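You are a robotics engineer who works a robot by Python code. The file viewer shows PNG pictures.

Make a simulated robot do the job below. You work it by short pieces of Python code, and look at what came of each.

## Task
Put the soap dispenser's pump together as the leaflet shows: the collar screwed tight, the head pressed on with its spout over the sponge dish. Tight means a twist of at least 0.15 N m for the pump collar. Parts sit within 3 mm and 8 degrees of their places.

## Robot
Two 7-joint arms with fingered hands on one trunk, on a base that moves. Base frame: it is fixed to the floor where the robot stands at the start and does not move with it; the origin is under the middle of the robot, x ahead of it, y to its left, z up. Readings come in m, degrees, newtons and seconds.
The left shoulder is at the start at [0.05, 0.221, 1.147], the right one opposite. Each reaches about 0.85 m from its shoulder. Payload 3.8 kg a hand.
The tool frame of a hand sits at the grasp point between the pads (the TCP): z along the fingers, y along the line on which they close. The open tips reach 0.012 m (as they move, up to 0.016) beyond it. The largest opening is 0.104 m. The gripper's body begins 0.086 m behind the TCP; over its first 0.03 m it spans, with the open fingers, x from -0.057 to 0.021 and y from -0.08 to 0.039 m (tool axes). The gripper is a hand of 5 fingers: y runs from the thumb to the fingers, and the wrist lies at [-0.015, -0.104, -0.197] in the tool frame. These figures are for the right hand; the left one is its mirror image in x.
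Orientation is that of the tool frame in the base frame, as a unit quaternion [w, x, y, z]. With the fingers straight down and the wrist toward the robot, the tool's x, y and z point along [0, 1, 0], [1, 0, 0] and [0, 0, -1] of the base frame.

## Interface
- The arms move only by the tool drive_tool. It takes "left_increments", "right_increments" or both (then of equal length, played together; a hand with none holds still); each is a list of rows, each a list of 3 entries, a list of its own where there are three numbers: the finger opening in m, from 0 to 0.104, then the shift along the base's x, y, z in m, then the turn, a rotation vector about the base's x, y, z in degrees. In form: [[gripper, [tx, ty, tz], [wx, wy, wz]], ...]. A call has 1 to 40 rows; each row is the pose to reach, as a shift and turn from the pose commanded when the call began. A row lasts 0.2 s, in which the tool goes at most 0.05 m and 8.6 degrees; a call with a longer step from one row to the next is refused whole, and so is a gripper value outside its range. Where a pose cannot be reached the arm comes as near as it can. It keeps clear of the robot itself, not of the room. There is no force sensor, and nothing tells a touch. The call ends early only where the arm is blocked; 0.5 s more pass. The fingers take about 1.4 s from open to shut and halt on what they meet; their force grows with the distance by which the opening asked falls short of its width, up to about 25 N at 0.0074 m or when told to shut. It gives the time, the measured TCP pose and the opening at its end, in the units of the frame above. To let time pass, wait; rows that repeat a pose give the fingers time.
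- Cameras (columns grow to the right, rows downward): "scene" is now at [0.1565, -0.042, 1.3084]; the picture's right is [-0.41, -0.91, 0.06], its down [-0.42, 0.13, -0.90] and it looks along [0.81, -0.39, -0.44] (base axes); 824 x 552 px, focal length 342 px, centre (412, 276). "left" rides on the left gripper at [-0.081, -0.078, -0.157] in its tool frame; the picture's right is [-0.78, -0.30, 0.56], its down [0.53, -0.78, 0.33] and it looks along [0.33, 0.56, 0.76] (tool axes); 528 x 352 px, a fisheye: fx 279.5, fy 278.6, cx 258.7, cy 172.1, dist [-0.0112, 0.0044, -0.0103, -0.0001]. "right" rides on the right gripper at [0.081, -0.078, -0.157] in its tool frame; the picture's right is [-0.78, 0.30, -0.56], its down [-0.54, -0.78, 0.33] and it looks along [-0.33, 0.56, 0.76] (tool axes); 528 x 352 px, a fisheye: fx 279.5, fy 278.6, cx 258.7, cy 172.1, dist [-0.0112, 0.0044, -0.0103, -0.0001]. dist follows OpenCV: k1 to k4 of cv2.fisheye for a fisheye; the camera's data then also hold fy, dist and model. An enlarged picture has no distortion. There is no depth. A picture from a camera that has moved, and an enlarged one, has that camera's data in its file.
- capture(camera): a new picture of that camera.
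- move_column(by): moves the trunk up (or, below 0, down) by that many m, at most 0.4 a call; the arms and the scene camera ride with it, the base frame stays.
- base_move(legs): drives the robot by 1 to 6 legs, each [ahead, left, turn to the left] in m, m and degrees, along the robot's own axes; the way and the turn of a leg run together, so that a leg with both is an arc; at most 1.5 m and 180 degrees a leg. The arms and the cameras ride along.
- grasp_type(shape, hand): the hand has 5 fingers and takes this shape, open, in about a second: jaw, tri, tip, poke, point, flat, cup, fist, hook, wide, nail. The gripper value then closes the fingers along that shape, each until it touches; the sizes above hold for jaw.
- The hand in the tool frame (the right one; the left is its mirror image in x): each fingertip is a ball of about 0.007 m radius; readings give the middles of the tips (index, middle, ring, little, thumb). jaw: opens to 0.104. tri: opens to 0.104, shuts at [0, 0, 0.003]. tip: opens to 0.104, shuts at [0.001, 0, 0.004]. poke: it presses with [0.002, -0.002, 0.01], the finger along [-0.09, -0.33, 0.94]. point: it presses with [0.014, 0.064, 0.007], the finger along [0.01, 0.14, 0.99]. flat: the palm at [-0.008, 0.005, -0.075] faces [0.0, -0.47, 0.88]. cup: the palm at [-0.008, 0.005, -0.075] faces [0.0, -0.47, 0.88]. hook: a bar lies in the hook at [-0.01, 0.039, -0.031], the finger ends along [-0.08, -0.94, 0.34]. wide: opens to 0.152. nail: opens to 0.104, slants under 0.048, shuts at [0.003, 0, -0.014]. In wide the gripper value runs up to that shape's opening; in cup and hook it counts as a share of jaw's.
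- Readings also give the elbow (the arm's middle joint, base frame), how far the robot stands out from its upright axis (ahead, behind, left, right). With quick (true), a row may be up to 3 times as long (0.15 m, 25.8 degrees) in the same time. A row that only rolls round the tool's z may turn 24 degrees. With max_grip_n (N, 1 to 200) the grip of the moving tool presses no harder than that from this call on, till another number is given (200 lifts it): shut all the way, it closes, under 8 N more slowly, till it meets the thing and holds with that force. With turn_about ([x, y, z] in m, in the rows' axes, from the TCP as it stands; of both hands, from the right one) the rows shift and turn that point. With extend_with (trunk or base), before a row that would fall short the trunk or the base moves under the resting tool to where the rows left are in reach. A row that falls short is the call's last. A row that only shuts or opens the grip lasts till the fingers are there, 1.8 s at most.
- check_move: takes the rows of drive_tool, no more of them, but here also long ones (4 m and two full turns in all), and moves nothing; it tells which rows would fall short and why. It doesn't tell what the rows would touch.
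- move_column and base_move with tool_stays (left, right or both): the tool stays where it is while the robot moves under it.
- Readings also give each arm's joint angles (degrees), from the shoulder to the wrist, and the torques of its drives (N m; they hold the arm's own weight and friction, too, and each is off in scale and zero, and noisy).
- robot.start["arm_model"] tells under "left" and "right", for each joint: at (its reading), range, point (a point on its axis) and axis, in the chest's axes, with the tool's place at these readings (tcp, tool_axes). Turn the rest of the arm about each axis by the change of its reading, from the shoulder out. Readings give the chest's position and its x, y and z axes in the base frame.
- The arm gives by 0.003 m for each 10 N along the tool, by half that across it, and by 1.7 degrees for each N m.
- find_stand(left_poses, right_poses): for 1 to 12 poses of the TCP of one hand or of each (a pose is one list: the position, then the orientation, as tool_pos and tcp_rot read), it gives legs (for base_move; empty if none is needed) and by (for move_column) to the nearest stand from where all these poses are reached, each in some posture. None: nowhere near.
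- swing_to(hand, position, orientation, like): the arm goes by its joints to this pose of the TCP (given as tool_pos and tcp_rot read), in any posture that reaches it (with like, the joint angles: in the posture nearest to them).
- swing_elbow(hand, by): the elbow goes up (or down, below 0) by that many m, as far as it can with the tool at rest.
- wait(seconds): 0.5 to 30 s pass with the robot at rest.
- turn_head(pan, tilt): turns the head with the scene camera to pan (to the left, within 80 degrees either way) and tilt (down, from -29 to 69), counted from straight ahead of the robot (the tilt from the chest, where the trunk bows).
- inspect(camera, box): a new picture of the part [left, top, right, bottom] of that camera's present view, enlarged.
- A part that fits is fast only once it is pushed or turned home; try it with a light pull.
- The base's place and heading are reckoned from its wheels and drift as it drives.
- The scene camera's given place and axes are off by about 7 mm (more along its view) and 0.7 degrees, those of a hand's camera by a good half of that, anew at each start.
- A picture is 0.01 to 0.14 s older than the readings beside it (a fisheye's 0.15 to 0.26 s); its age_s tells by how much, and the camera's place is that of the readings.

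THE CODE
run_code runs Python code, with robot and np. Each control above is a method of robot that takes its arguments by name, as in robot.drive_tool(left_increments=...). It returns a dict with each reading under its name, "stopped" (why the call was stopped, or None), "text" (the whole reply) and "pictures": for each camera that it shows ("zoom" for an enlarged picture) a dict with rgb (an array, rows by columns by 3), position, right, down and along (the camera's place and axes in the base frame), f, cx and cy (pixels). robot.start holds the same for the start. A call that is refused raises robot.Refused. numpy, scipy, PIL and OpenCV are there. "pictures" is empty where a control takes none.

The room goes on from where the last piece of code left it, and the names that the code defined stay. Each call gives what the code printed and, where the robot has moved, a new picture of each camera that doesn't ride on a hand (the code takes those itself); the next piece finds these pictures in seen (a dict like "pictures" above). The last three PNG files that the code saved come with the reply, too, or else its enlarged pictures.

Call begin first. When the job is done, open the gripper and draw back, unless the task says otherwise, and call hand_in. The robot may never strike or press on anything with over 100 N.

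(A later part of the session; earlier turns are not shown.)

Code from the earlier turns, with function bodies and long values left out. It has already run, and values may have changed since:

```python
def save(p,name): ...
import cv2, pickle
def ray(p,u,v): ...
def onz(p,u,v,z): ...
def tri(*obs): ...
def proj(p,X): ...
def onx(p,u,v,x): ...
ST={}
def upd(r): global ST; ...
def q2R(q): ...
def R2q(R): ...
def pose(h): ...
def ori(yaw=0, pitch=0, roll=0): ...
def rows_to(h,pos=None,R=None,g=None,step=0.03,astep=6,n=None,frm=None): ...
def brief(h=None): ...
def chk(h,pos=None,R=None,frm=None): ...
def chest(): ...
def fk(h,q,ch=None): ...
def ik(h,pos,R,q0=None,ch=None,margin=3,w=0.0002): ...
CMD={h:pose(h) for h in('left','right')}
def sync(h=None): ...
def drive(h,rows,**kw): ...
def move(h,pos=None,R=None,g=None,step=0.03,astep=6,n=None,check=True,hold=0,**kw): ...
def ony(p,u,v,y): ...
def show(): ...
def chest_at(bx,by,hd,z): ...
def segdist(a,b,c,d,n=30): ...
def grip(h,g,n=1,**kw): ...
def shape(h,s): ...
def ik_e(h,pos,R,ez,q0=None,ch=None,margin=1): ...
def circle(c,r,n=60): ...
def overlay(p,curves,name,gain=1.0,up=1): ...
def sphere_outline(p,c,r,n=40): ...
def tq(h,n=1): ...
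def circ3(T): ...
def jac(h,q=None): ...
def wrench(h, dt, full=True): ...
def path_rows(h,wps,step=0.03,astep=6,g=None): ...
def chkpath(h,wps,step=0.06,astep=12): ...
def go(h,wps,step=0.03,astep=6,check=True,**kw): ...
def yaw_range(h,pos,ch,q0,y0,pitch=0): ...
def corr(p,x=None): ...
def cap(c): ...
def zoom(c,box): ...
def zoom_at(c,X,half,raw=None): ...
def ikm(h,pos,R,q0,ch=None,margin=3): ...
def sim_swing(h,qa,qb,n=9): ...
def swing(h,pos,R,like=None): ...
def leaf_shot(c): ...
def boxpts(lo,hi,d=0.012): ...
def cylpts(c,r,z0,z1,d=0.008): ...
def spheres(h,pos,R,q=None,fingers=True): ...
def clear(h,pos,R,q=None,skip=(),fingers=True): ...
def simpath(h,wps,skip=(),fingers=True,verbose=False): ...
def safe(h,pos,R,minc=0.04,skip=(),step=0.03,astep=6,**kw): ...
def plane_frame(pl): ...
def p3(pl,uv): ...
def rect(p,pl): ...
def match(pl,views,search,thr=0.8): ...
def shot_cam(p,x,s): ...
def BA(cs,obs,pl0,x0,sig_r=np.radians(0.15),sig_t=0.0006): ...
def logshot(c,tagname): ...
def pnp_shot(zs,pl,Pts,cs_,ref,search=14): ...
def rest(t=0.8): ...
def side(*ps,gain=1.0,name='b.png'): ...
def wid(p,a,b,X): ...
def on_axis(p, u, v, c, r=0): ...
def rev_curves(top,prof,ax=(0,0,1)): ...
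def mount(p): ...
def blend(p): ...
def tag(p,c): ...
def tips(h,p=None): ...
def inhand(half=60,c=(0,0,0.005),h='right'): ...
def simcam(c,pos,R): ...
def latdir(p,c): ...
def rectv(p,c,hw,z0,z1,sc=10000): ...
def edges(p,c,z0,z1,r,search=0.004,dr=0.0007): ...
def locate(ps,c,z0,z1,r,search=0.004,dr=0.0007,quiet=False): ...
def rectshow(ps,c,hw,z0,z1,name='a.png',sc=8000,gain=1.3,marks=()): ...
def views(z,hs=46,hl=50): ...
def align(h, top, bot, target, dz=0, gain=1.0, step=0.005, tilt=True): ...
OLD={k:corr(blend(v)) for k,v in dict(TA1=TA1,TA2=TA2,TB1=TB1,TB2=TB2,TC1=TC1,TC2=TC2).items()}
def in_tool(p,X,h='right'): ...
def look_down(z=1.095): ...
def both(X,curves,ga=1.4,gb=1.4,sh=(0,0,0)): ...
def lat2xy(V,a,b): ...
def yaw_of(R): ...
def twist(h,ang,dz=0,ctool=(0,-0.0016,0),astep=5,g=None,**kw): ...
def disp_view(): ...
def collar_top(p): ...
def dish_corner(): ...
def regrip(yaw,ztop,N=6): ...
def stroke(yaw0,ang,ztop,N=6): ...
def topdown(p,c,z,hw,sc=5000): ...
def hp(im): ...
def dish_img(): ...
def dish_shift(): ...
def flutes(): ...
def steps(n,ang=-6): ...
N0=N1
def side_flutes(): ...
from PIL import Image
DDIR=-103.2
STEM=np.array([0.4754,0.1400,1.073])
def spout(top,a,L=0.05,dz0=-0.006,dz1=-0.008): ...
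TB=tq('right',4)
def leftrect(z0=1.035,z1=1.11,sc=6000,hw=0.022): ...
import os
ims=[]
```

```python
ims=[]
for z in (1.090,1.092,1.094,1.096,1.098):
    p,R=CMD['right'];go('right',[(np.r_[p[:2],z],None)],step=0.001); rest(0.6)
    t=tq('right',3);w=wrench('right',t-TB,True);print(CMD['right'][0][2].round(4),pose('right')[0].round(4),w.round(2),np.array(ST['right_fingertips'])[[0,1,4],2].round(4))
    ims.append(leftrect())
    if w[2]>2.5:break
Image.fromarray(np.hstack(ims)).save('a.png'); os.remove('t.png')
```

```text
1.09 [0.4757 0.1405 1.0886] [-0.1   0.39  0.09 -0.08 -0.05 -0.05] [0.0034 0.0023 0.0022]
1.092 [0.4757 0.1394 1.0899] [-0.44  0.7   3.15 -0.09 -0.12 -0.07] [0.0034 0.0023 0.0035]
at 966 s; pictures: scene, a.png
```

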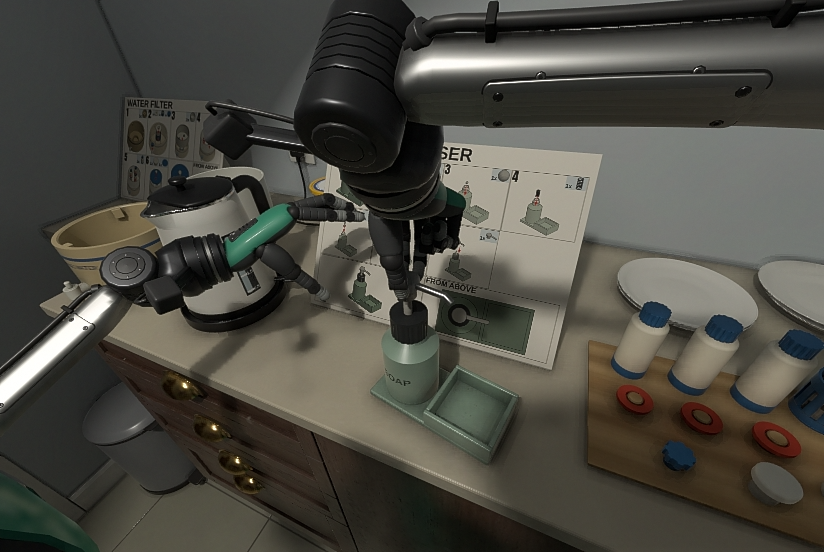

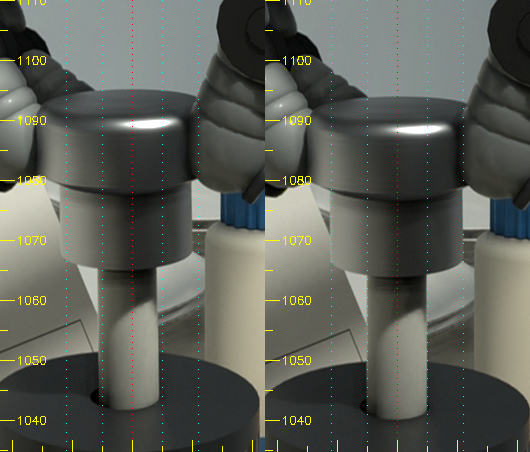

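```python
ims=[]
for z in (1.089,1.087,1.085,1.083,1.081):
    p,R=CMD['right'];go('right',[(np.r_[p[:2],z],None)],step=0.001); rest(0.6)
    t=tq('right',3);w=wrench('right',t-TB,True);print(CMD['right'][0][2].round(4),pose('right')[0].round(4),w.round(2),np.array(ST['right_fingertips'])[[0,1,4],2].round(4))
    ims.append(leftrect())
Image.fromarray(np.hstack(ims)).save('a.png'); os.remove('t.png')
ZF=zoom('scene',[335,255,395,320]); Image.fromarray(np.clip(np.asarray(ZF['rgb'])*1.4,0,255).astype('uint8')).save('b.png')
```

```text
1.089 [0.4757 0.1395 1.0874] [-0.23 -0.3   0.02  0.06 -0.13  0.03] [0.0034 0.0023 0.0035]
1.087 [0.4746 0.1396 1.0867] [-0.51  0.07  0.15 -0.05 -0.1  -0.03] [0.0046 0.0023 0.0035]
1.085 [0.4751 0.1385 1.0838] [-0.37 -0.36  0.21  0.01 -0.11 -0.01] [0.0037 0.0023 0.0027]
1.083 [0.4767 0.1396 1.0822] [-0.26  0.4  -2.55 -0.1  -0.04 -0.05] [0.0042 0.0023 0.0029]
1.081 [0.4765 0.1396 1.082 ] [-0.26  0.4  -4.6  -0.03 -0.06 -0.02] [0.0042 0.0023 0.0028]
at 981 s; pictures: scene, a.png, b.png
```

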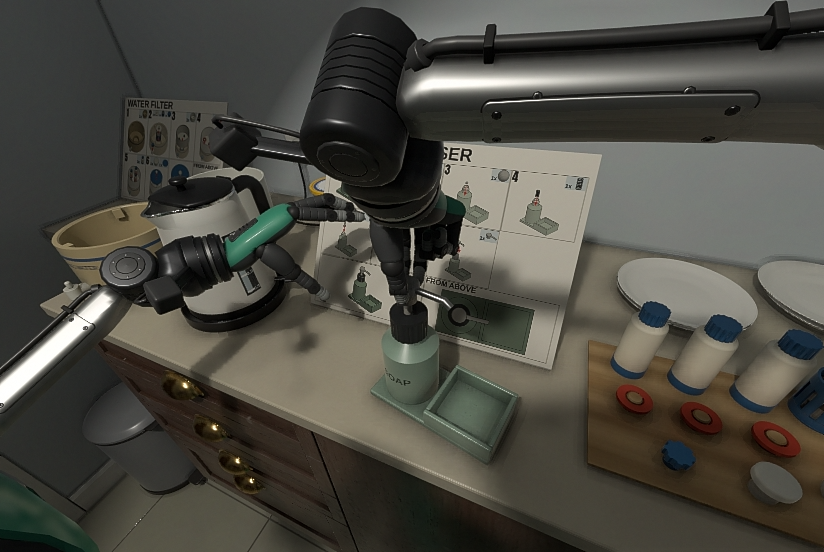

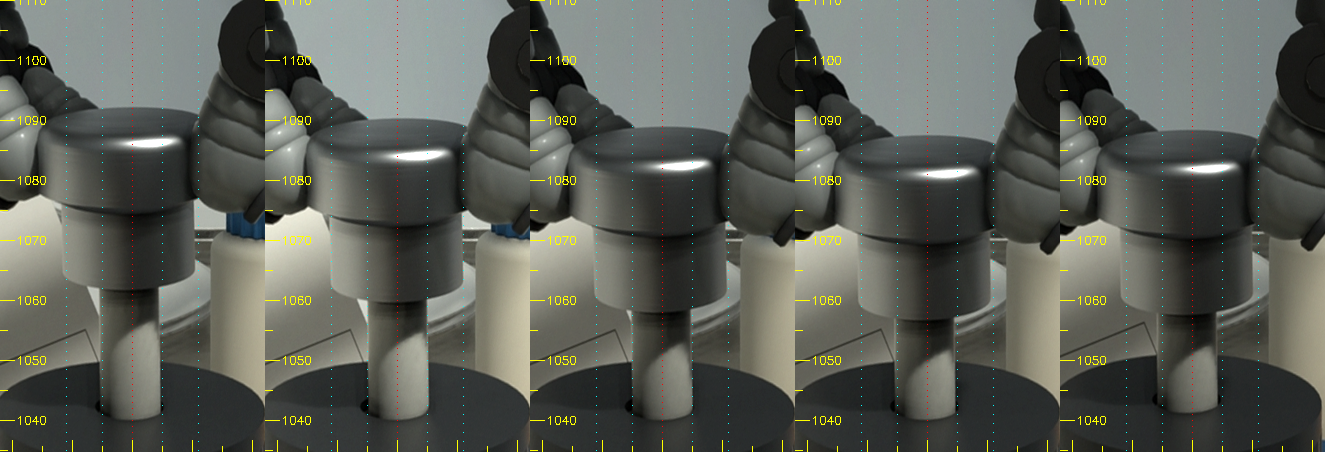

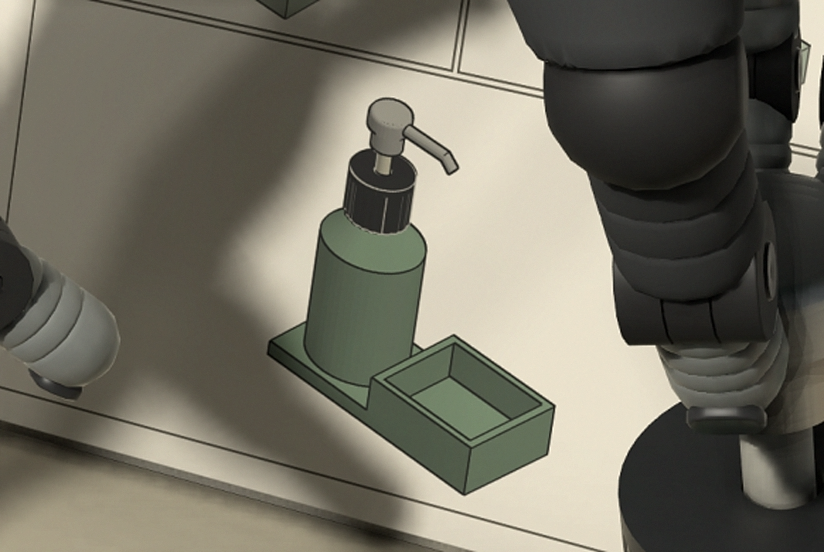

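```python
ZP=cap('scene')
# leaflet plane from its four corners: bottom ones lie on the counter
Bz=0.905
c_br=onz(ZP,553,368,Bz); c_bl=onz(ZP,312,305,Bz); print(c_br,c_bl)
ex=(c_br-c_bl)/np.linalg.norm(c_br-c_bl); nh=np.array([-ex[1],ex[0],0])
best=None
for tilt in np.arange(15,45,0.25):
    up=np.array([0,0,1])*np.cos(np.radians(tilt))+nh*np.sin(np.radians(tilt))
    L=np.linspace(0.2,0.4,400);e=0
    for c,uv in ((c_br,(601,154)),(c_bl,(333,136))):
        P=c+np.outer(L,up);e+=np.min(np.linalg.norm(proj(ZP,P)-uv,axis=1))
    if best is None or e<best[0]:best=(e,tilt,up)
print(best,nh)
up=best[2]
def rectleaf(Z,uc,vc,hw,hh,sc=8000):
    r=np.array(Z['along'])+(uc-Z['cx'])/Z['f']*np.array(Z['right'])+(vc-Z['cy'])/Z['f']*np.array(Z['down']);n=np.cross(ex,up);o=np.array(Z['position'])
    c=o+r*((c_bl-o)@n)/(r@n)
    s=np.arange(-hw,hw,1/sc);t=np.arange(-hh,hh,1/sc)
    P=c+s[None,:,None]*ex-t[:,None,None]*up
    uv=proj(Z,P.reshape(-1,3)).reshape(len(t),len(s),2).astype('float32')
    return cv2.remap(np.asarray(Z['rgb']).astype('uint8'),uv[...,0],uv[...,1],cv2.INTER_CUBIC)
im=rectleaf(ZF,400,290,0.045,0.055,9000);Image.fromarray(np.clip(im*1.4,0,255).astype('uint8')).save('a.png')
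im=rectleaf(ZF,390,170,0.017,0.022,22000);Image.fromarray(np.clip(im*1.6,0,255).astype('uint8')).save('b.png')
```

```text
[ 0.5718 -0.0404  0.905 ] [0.5756 0.3759 0.905 ]
(np.float64(0.3495180199234429), np.float64(30.75), array([ 0.5113, -0.0047,  0.8594])) [ 1.     -0.0091  0.    ]
at 981 s; pictures: a.png, b.png
```

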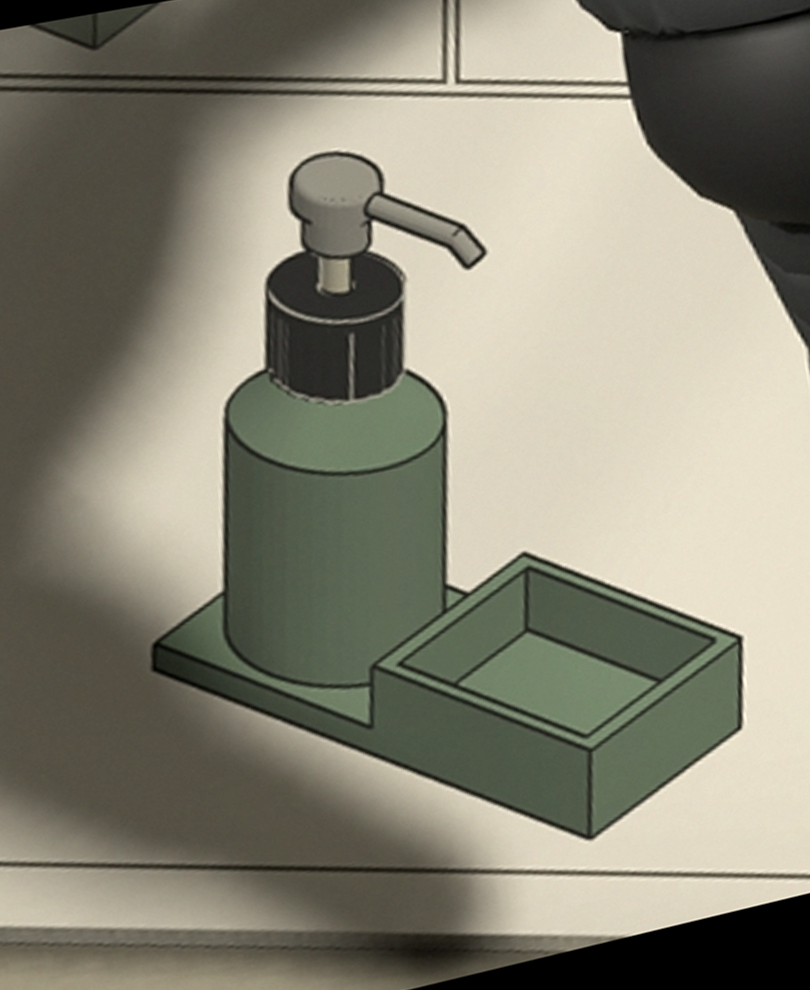

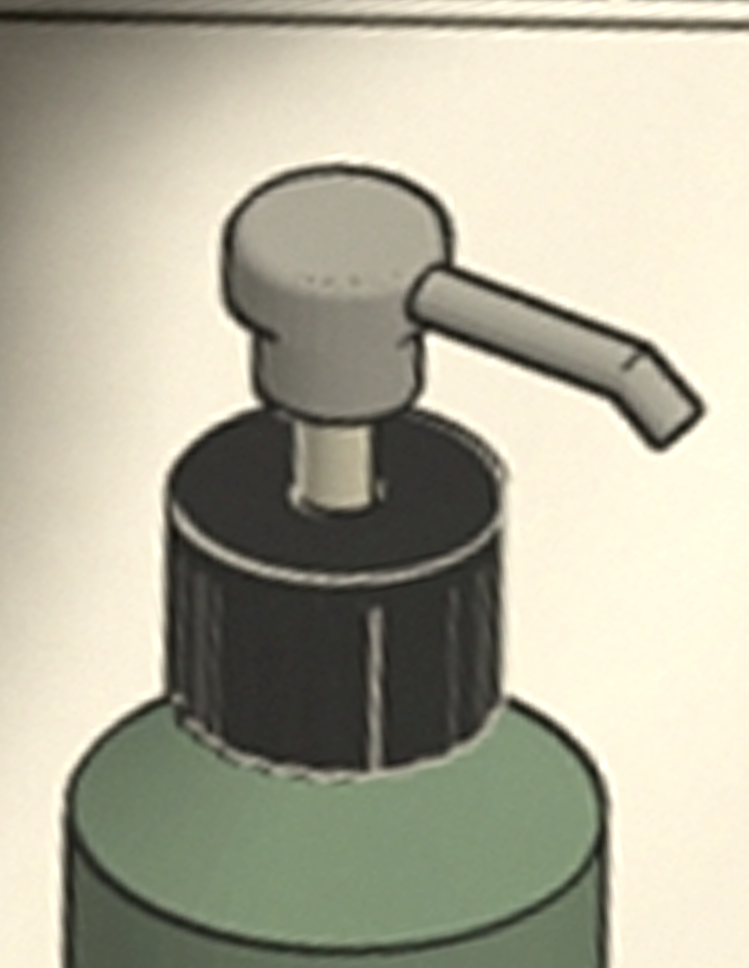

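```python
p,R=CMD['right'];go('right',[(np.r_[p[:2],1.0828],None)],step=0.001)
grip('right',0.0,max_grip_n=4); rest(0.6)
drive('right',[[g,[0,0,0],[0,0,0]] for g in (0.026,0.030,0.034,0.039,0.044)]); rest(0.8); brief('right')
a=leftrect()
p,R=CMD['right'];go('right',[(p+[0,0,0.055],None)],step=0.006); rest(0.8); brief('right')
V=views(1.06,46,55)
rectshow(V,STEM,0.04,0.98,1.10,marks=(0.005,0.011),name='a.png',sc=7000); os.remove('t.png')
side(*V,gain=1.3)
```

```text
right [0.4762 0.1392 1.0806] z [ 0.003 -0.005 -1.   ] y [0.992 0.128 0.002] w 0.0417 J [118.2, 0.9, -90.0, 96.8, 74.5, -87.0, 89.1] elb [0.3733, -0.2198, 1.2803]
right [0.4765 0.1389 1.1365] z [ 0.003 -0.005 -1.   ] y [0.992 0.128 0.002] w 0.0417 J [121.7, 0.7, -85.3, 92.8, 78.6, -90.4, 84.5] elb [0.3662, -0.218, 1.3002]
at 990 s; pictures: scene, a.png, b.png
```

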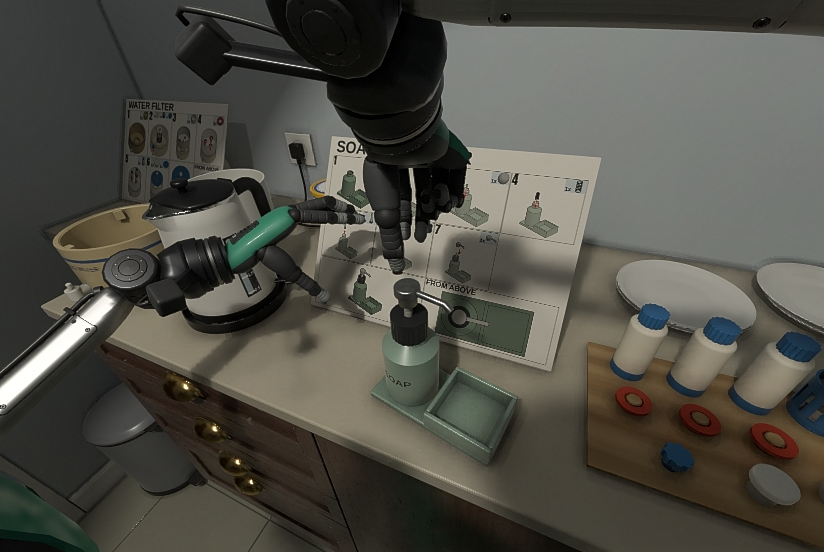

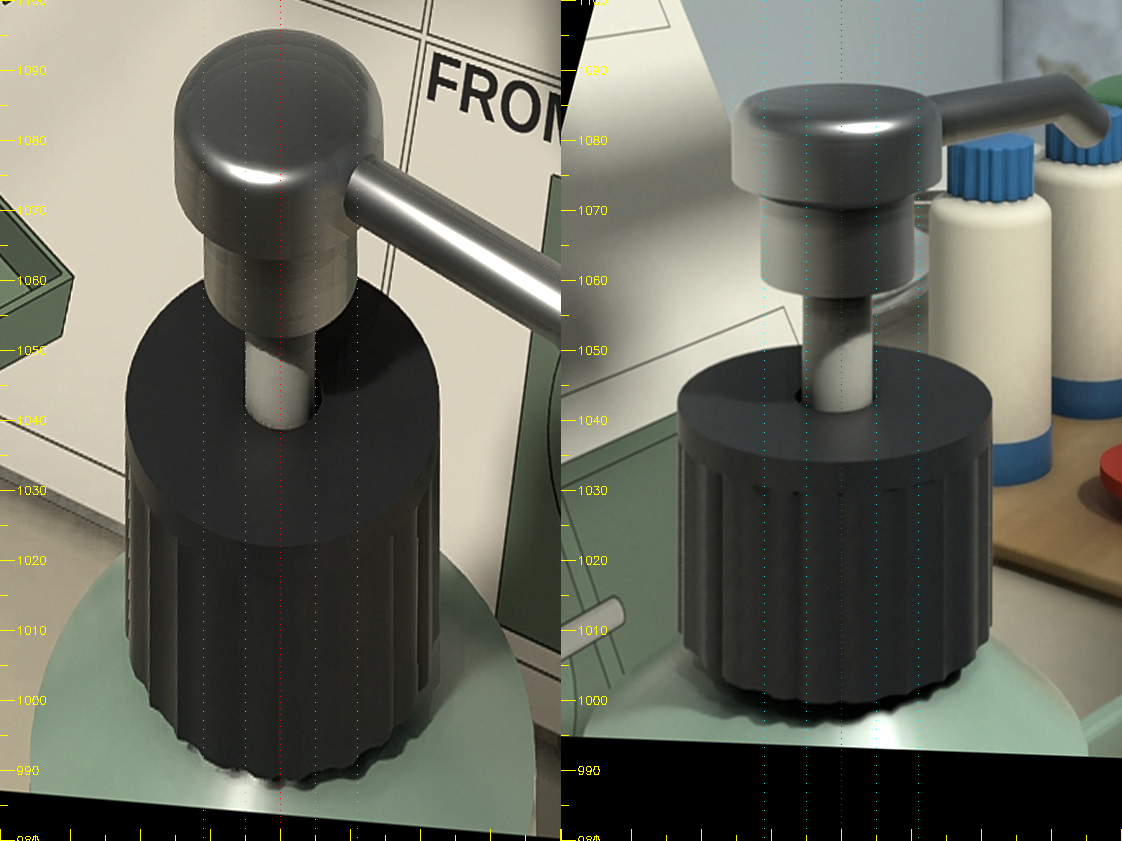

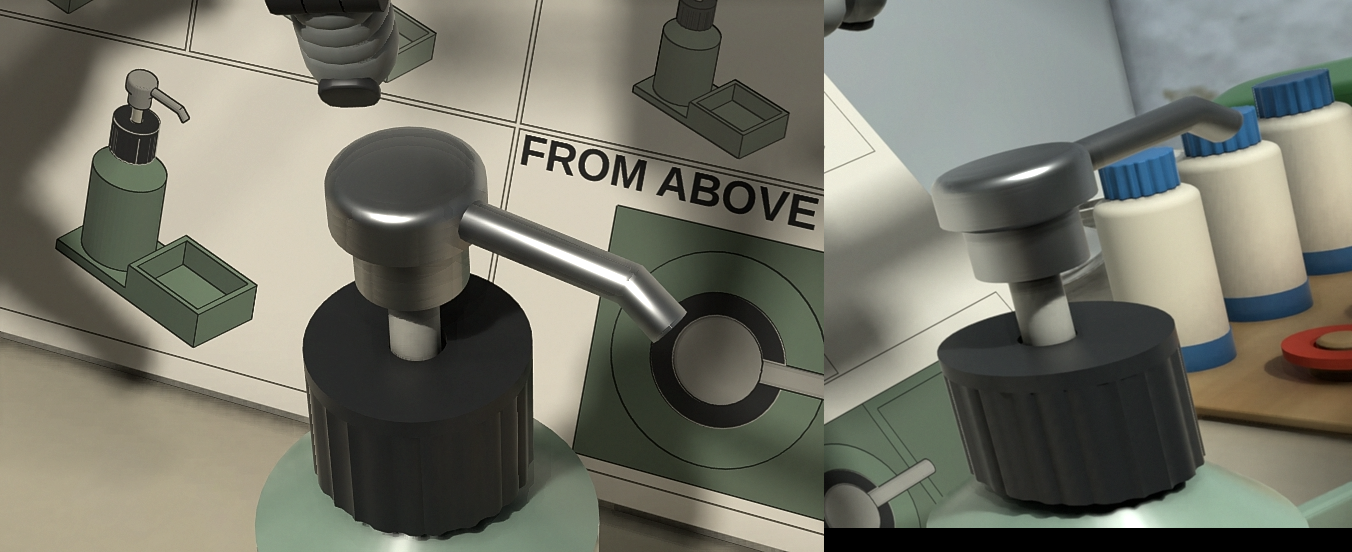

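```python
HC=locate(V,STEM,1.062,1.069,0.011,search=0.002)
for a,b in (((626,282),(372,114)),((668,328),(410,128))):
    E=tri((V[0],*a),(V[1],*b));print(E, np.degrees(np.arctan2(*(E[0][:2]-HC)[::-1])).round(1),np.linalg.norm(E[0][:2]-HC).round(4))
top=np.r_[HC,1.085]
cv=[spout(top,DDIR+d,L=0.048,dz0=-0.0056,dz1=-0.0056) for d in (0,8,-8)]
ZR=zoom_at('right',np.r_[HC+[-0.005,-0.025],1.07],70)
overlay(V[0],cv,'a.png',1.3);overlay(ZR,cv,'b.png',1.5,1.5)
W=[zoom_at('scene',np.r_[N0[:2],1.0],55),zoom_at('left',np.r_[N0[:2],1.0],80)]
CC=np.array([0.4763,0.1401])
cur=rev_curves(np.r_[CC,1.0416],[(0,0.0225),(-0.031,0.0225),(-0.0504,0.0363)])
overlay(W[0],cur,'t1.png',1.3);overlay(W[1],cur,'t2.png',1.5)
A_,B_=Image.open('t1.png'),Image.open('t2.png');C_=Image.new('RGB',(A_.width+B_.width,552));C_.paste(A_,(0,0));C_.paste(B_,(A_.width,0));os.remove('t1.png');os.remove('t2.png');C_.save('c.png')
```

```text
z 1.062 1.069 lat mm [-0.   -0.55] r mm [10.95 10.95] xy [0.4759 0.1402]
(array([0.4632, 0.0944, 1.0808]), [0.0008, 0.0008]) -105.5 0.0476
(array([0.461 , 0.086 , 1.0744]), [0.0008, 0.0008]) -105.4 0.0562
at 990 s; pictures: a.png, b.png, c.png
```

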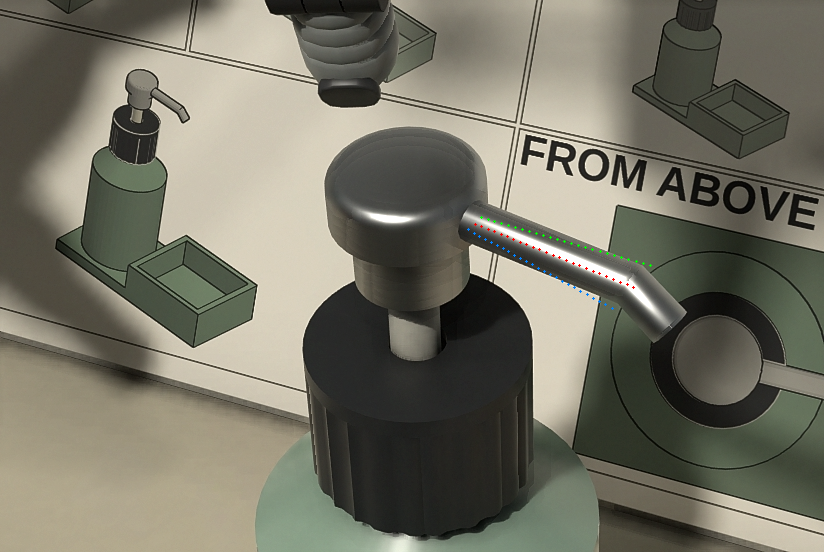

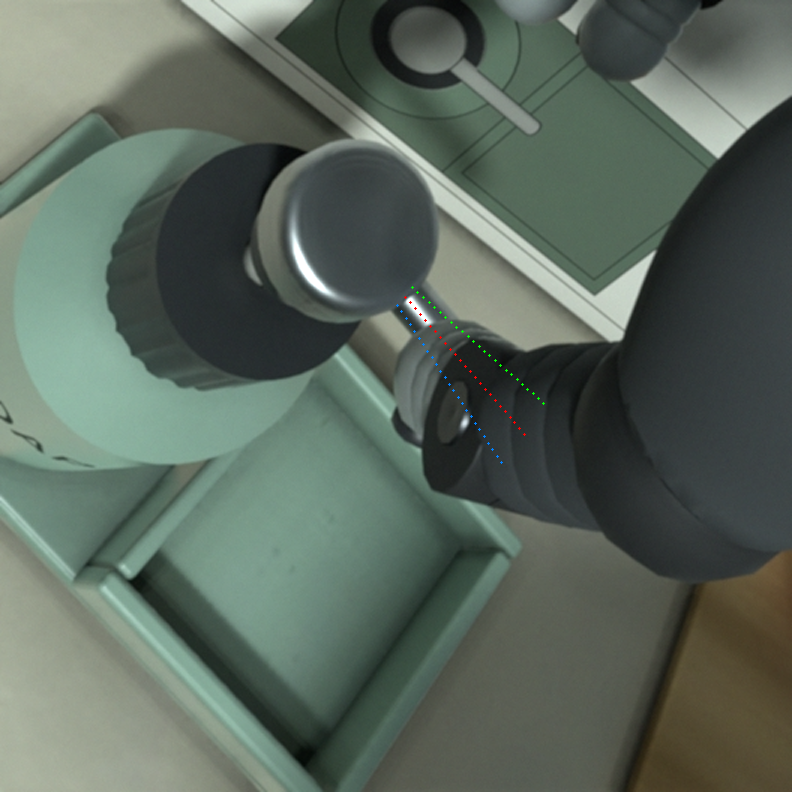

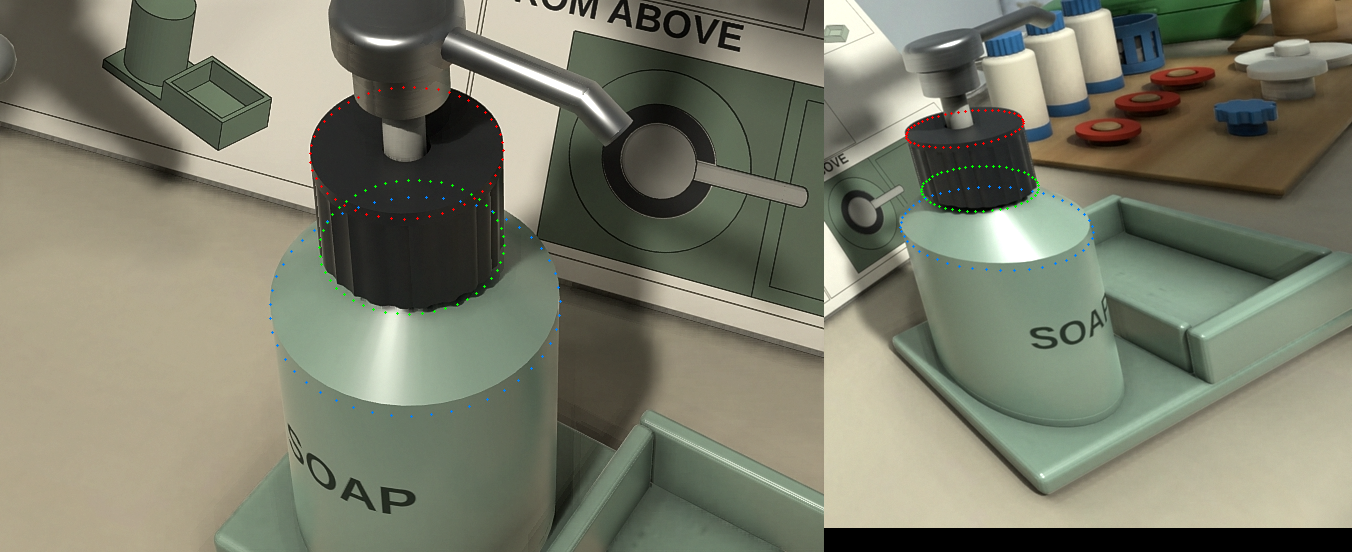

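```python
S0=robot.start['pictures'];print(S0.keys(), S0['scene']['position'],S0['scene']['along'])
Image.fromarray(np.asarray(S0['scene']['rgb']).astype('uint8')).save('a.png')
g=globals()
for k,v in list(g.items()):
    if k.startswith('_'):continue
    if isinstance(v,np.ndarray) and v.size<=12: print(k,v.round(4).tolist())
print([k for k,v in g.items() if isinstance(v,dict) and 'rgb' in v]); print(list(OLD.keys()) if isinstance(OLD,dict) else OLD)
print(sorted(os.listdir('.'))[:40])
```

```text
dict_keys(['scene', 'right', 'left']) [ 0.1565 -0.042   1.3084] [ 0.8084 -0.3915 -0.4396]
r [0.01, 0.01, 0.01, 0.01, 0.015, 0.015, 0.02, 0.04, 0.045, 0.05, 0.05, 0.03]
p [0.4767, 0.1383, 1.0828]
o [0.7628, 0.0387, 1.2311]
pos [0.5385, 0.3826, 1.144]
q [97.1519, 70.2202, -104.2601, 45.6556, 135.0076, -92.0465, -108.4022]
t [11.1767, 2.57, 4.9733, -1.0033, -0.33, 0.0733, 0.0333]
LT0 [0.714, -0.038, 1.175]
LT1 [0.725, 0.39, 1.175]
LB0 [0.575, -0.035, 0.912]
d [-0.0377, -0.1673, 0.0]
c [0.5756, 0.3759, 0.905]
off [-0.0001, 0.0008, 0.0]
NECK0 [0.8565, 0.0964, 1.037]
t0 [15.8333, 1.1767, 6.84, 0.1567, 0.5967, 0.4433, 0.0833]
SIG [0.2, 0.2, 0.15, 0.1, 0.03, 0.03, 0.02]
tfree [15.76, 0.46, 6.9533, 1.0667, 0.5567, 0.4567, 0.0633]
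o0 [0.7586, 0.0389, 1.2311]
d0 [0.4207, 0.2637, -0.8681]
t_drag [9.975, 2.98, 1.57, -2.85, -0.89, -0.33, -0.02]
t1 [14.295, 1.025, 5.26, 0.285, 0.13, 0.255, 0.015]
Pg [0.8556, 0.0342, 1.0205]
ta [15.35, 1.355, 7.965, -0.135, 0.2333, 0.7417, 0.21]
F [0.2673, 0.0245, -4.2383]
qb [89.5708, 57.9065, -36.9087, 121.447, 80.8254, -95.6561, 35.8936]
LC [[0.72, -0.038, 1.172], [0.728, 0.385, 1.172], [0.588, 0.387, 0.912], [0.578, -0.035, 0.912]]
qc [48.193, 66.8842, 28.1729, 115.9877, 91.4553, -110.881, 9.1814]
X [0.4292, -0.5516, 0.9405]
pl [-0.0021, -0.0293, 0.008]
C [[0.424, 0.1034, 0.94], [0.5021, 0.0844, 0.94], [0.4826, 0.0024, 0.94], [0.4044, 0.0201, 0.94]]
x [-0.0033, 0.004, -0.0054, -0.0016, 0.0033, 0.0065]
PL [-0.0021, -0.0293, 0.008]
n0 [0.4741, 0.1404]
A [0.4709, 0.1194, 1.1066]
Pt [0.749, -0.1865, 1.0256]
ps [0.4341, -0.518, 0.958]
tp [0.4226, 0.3613, 1.2586]
tgt [0.4737, 0.1397, 1.025]
N0 [0.4753, 0.1398, 1.025]
nk [0.4751, 0.1373]
xy [0.4753, 0.1398]
b1 [0.4274, -0.4363, 0.9263]
want [0.5068, -0.5678, 0.9392]
sp [0.4271, -0.4754, 0.9444]
s1 [0.4345, -0.5181, 0.958]
b_ [0.4753, 0.1387]
a_ [0.4733, 0.1398]
top [0.4759, 0.1402, 1.085]
bot [0.4746, 0.1396, 1.049]
STEM [0.4754, 0.14, 1.073]
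cl [0.5059, -0.5675, 0.9392]
c1 [0.5051, -0.566, 0.9392]
tb [14.8783, 1.2833, 7.5333, -0.2467, 0.0717, 0.7467, 0.0767]
AX [0.4756, 0.1391]
DCc [0.427, 0.022, 0.935]
m [-0.022, -0.0872]
N1 [0.4753, 0.1398, 1.025]
T0 [13.34, 0.3025, 4.5125, 1.265, 0.085, 0.23, 0.08]
B [0.4659, 0.0985, 1.1066]
H0 [0.4278, -0.551, 0.94]
H1 [0.4273, -0.5522, 0.9405]
H2 [0.4271, -0.5509, 0.9427]
HC [0.4759, 0.1402]
TB [12.935, 3.4325, 6.4975, -1.7, -0.79, 0.075, 0.0675]
w [-0.2577, 0.4008, -4.6015, -0.027, -0.0623, -0.0185]
c_br [0.5718, -0.0404, 0.905]
c_bl [0.5756, 0.3759, 0.905]
ex [-0.0091, -1.0, 0.0]
nh [1.0, -0.0091, 0.0]
up [0.5113, -0.0047, 0.8594]
CC [0.4763, 0.1401]
['S', 'S2', 'Z1', 'S3', 'S4', 'Zb', 'S_a', 'R1', 'ZR1', 'R2', 'ZR2', 'R3', 'ZR3', 'Zt', 'R4', 'R3b', 'ZR3b', 'R5', 'R6', 'Ra', 'Rb', 'Za', 'raw', 'ZS1', 'TA1', 'TA2', 'TB1', 'TB2', 'Rc', 'TC1', 'TC2', 'PA', 'PS', 'Z', 'PA2', 'PS2', 'PA3', 'PS3', 'I1', 'I2', 'NL', 'NS', 'I3', 'ZA', 'ZS', 'D0', 'I4', 'Z2', 'ZD', 'ZH', 'ZR', 'ZL', 'ZF', 'ZP']
['TA1', 'TA2', 'TB1', 'TB2', 'TC1', 'TC2']
['.link', '.mark', '.new', '.shown', 'a.png', 'b.png', 'c.png', 'now.json', 'pics', 'printed.txt', 'tip.png', 'tri.png']
at 990 s; pictures: a.png
```

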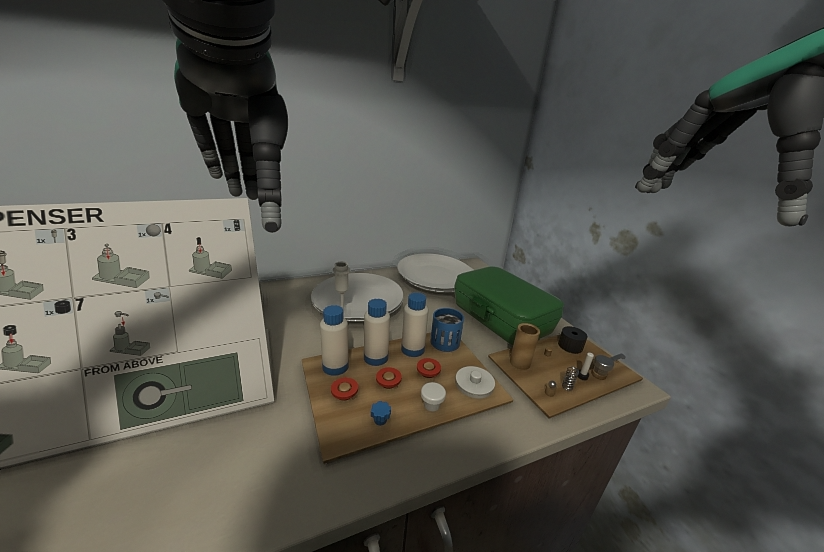

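```python
go('right',[([0.476,0.12,1.16],ori(10)),([0.50,0.02,1.16],ori(12))],step=0.015); rest(1.0); brief('right')
ZR=zoom_at('right',np.r_[HC+[-0.008,-0.035],1.03],85)
a=topdown(ZR,HC+[-0.008,-0.035],1.0794,0.06,6000)
b=topdown(ZR,HC+[-0.017,-0.075],0.9375,0.09,4000)
Image.fromarray(np.clip(np.hstack([a,b])*1.3,0,255).astype('uint8')).save('a.png')
overlay(ZR,cv,'b.png',1.4,1.5)
```

```text
right [0.5003 0.0204 1.1582] z [-0.001 -0.002 -1.   ] y [ 0.978  0.208 -0.002] w 0.0417 J [120.1, 24.0, -81.7, 107.3, 80.9, -88.9, 71.8] elb [0.3517, -0.3344, 1.2873]
at 993 s; pictures: scene, a.png, b.png
```

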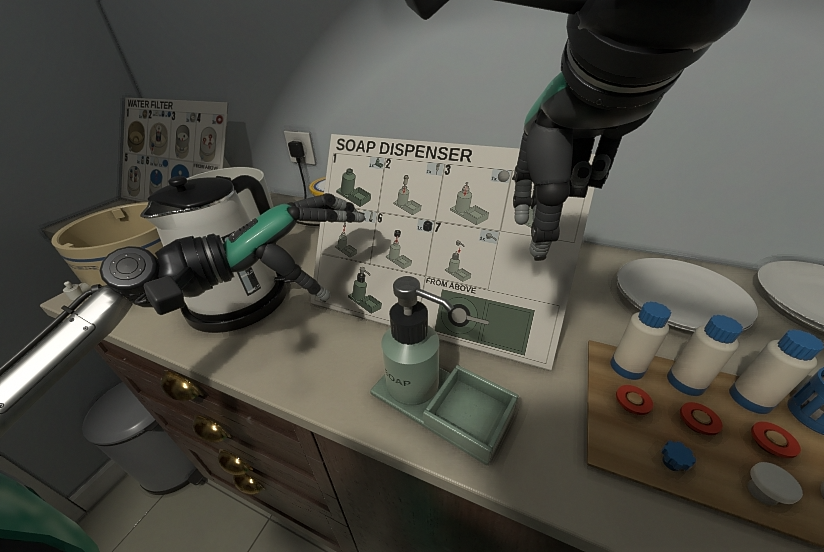

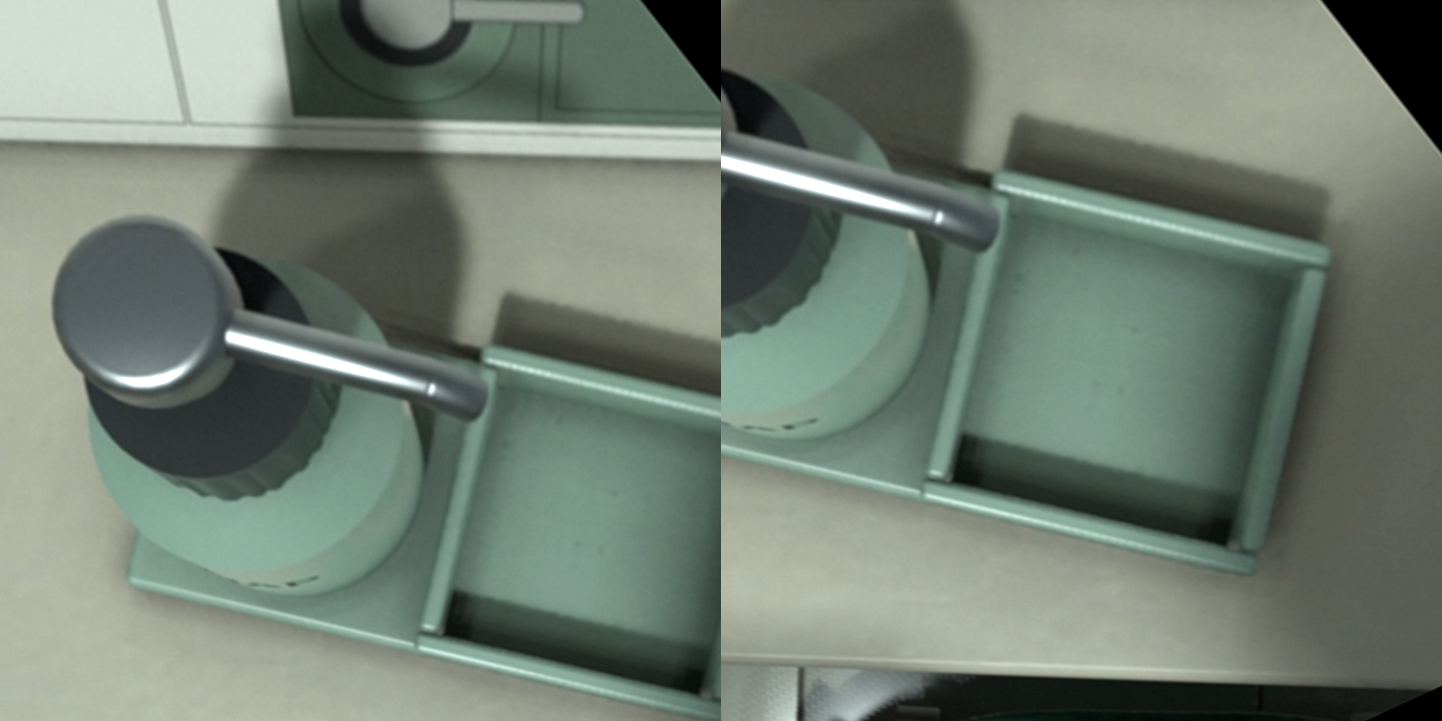

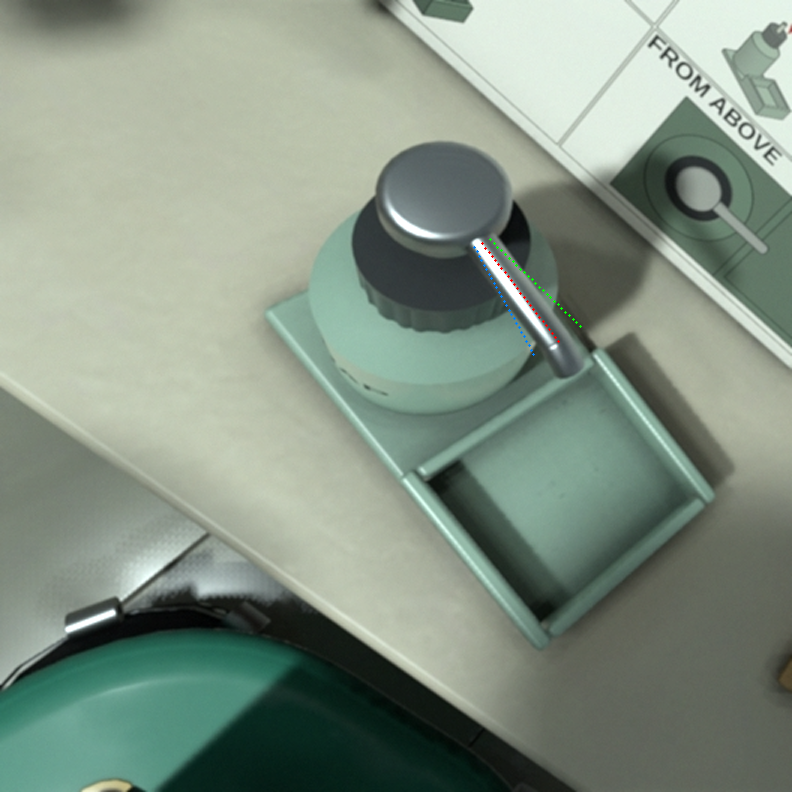

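```python
go('right',[([0.475,-0.15,1.18],ori(15)),([0.42,-0.30,1.20],ori(10))],step=0.02)
grip('right',0.09,max_grip_n=200)
go('left',[([0.52,0.27,1.20],ori(-25,30,-10)),([0.42,0.36,1.26],ori(-20,15))],step=0.015,astep=4); rest(2.0)
brief('right');brief('left')
ZE=zoom_at('scene',[0.468,0.11,1.0],95); overlay(ZE,[cv[0]],'a.png',1.2)
upd(robot.turn_head(pan=-35,tilt=32)); rest(0.8); Image.fromarray(np.asarray(cap('scene')['rgb']).astype('uint8')).save('b.png')
upd(robot.turn_head(pan=15,tilt=28)); rest(1.0)
```

```text
right [ 0.4202 -0.2999  1.1987] z [-0.001 -0.004 -1.   ] y [ 0.985  0.173 -0.002] w 0.0887 J [117.3, 85.9, -65.2, 128.7, 99.5, -93.6, 34.6] elb [0.1386, -0.528, 1.2068]
left [0.4212 0.3606 1.2587] z [ 0.25  -0.094 -0.964] y [ 0.906 -0.33   0.267] w 0.1038 J [-9.2, 79.3, 72.3, 117.0, 103.3, -92.3, 6.0] elb [0.1118, 0.4945, 1.1483]
at 1010 s; pictures: scene, a.png, b.png
```

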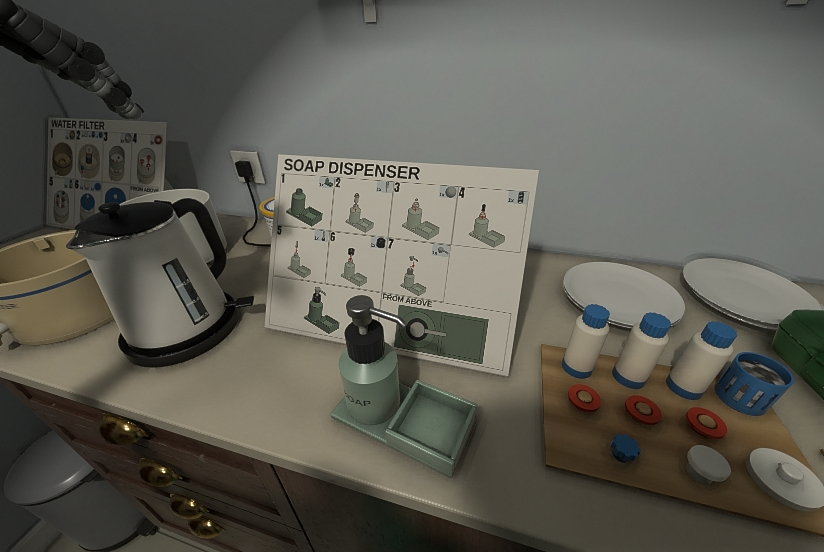

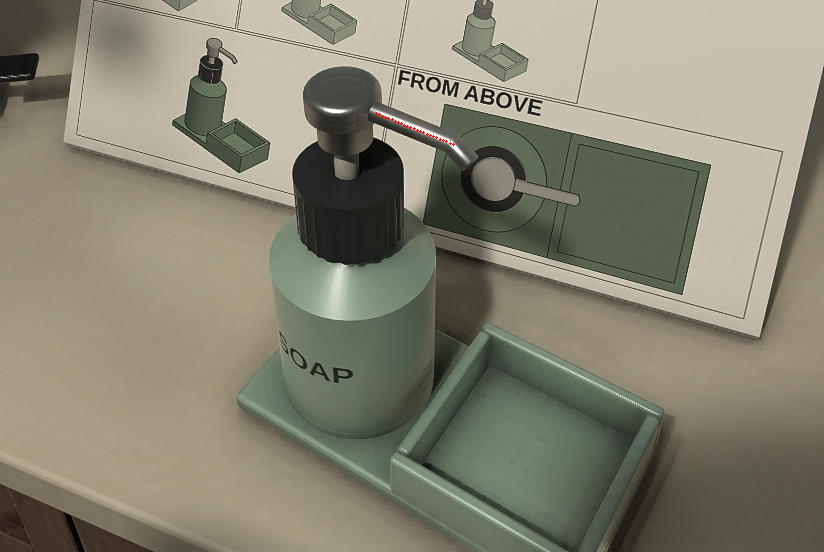

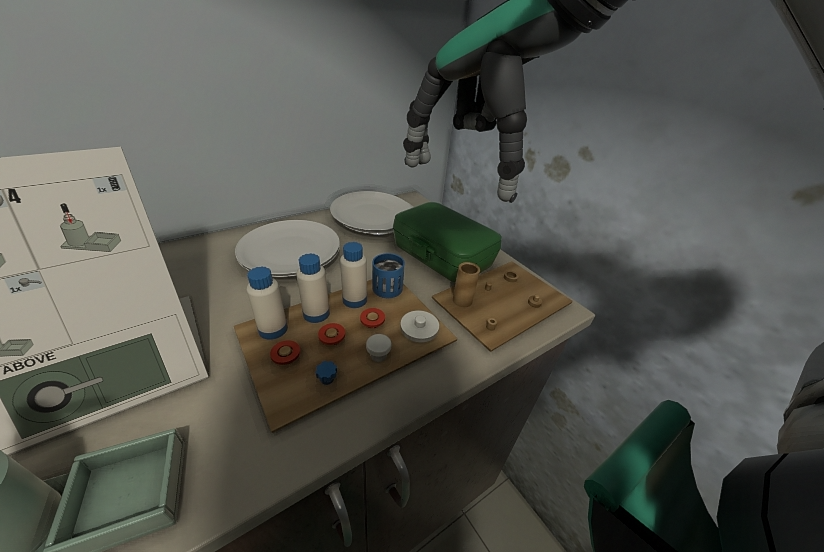

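Request:
hand_in()

```text
Handed in.
```

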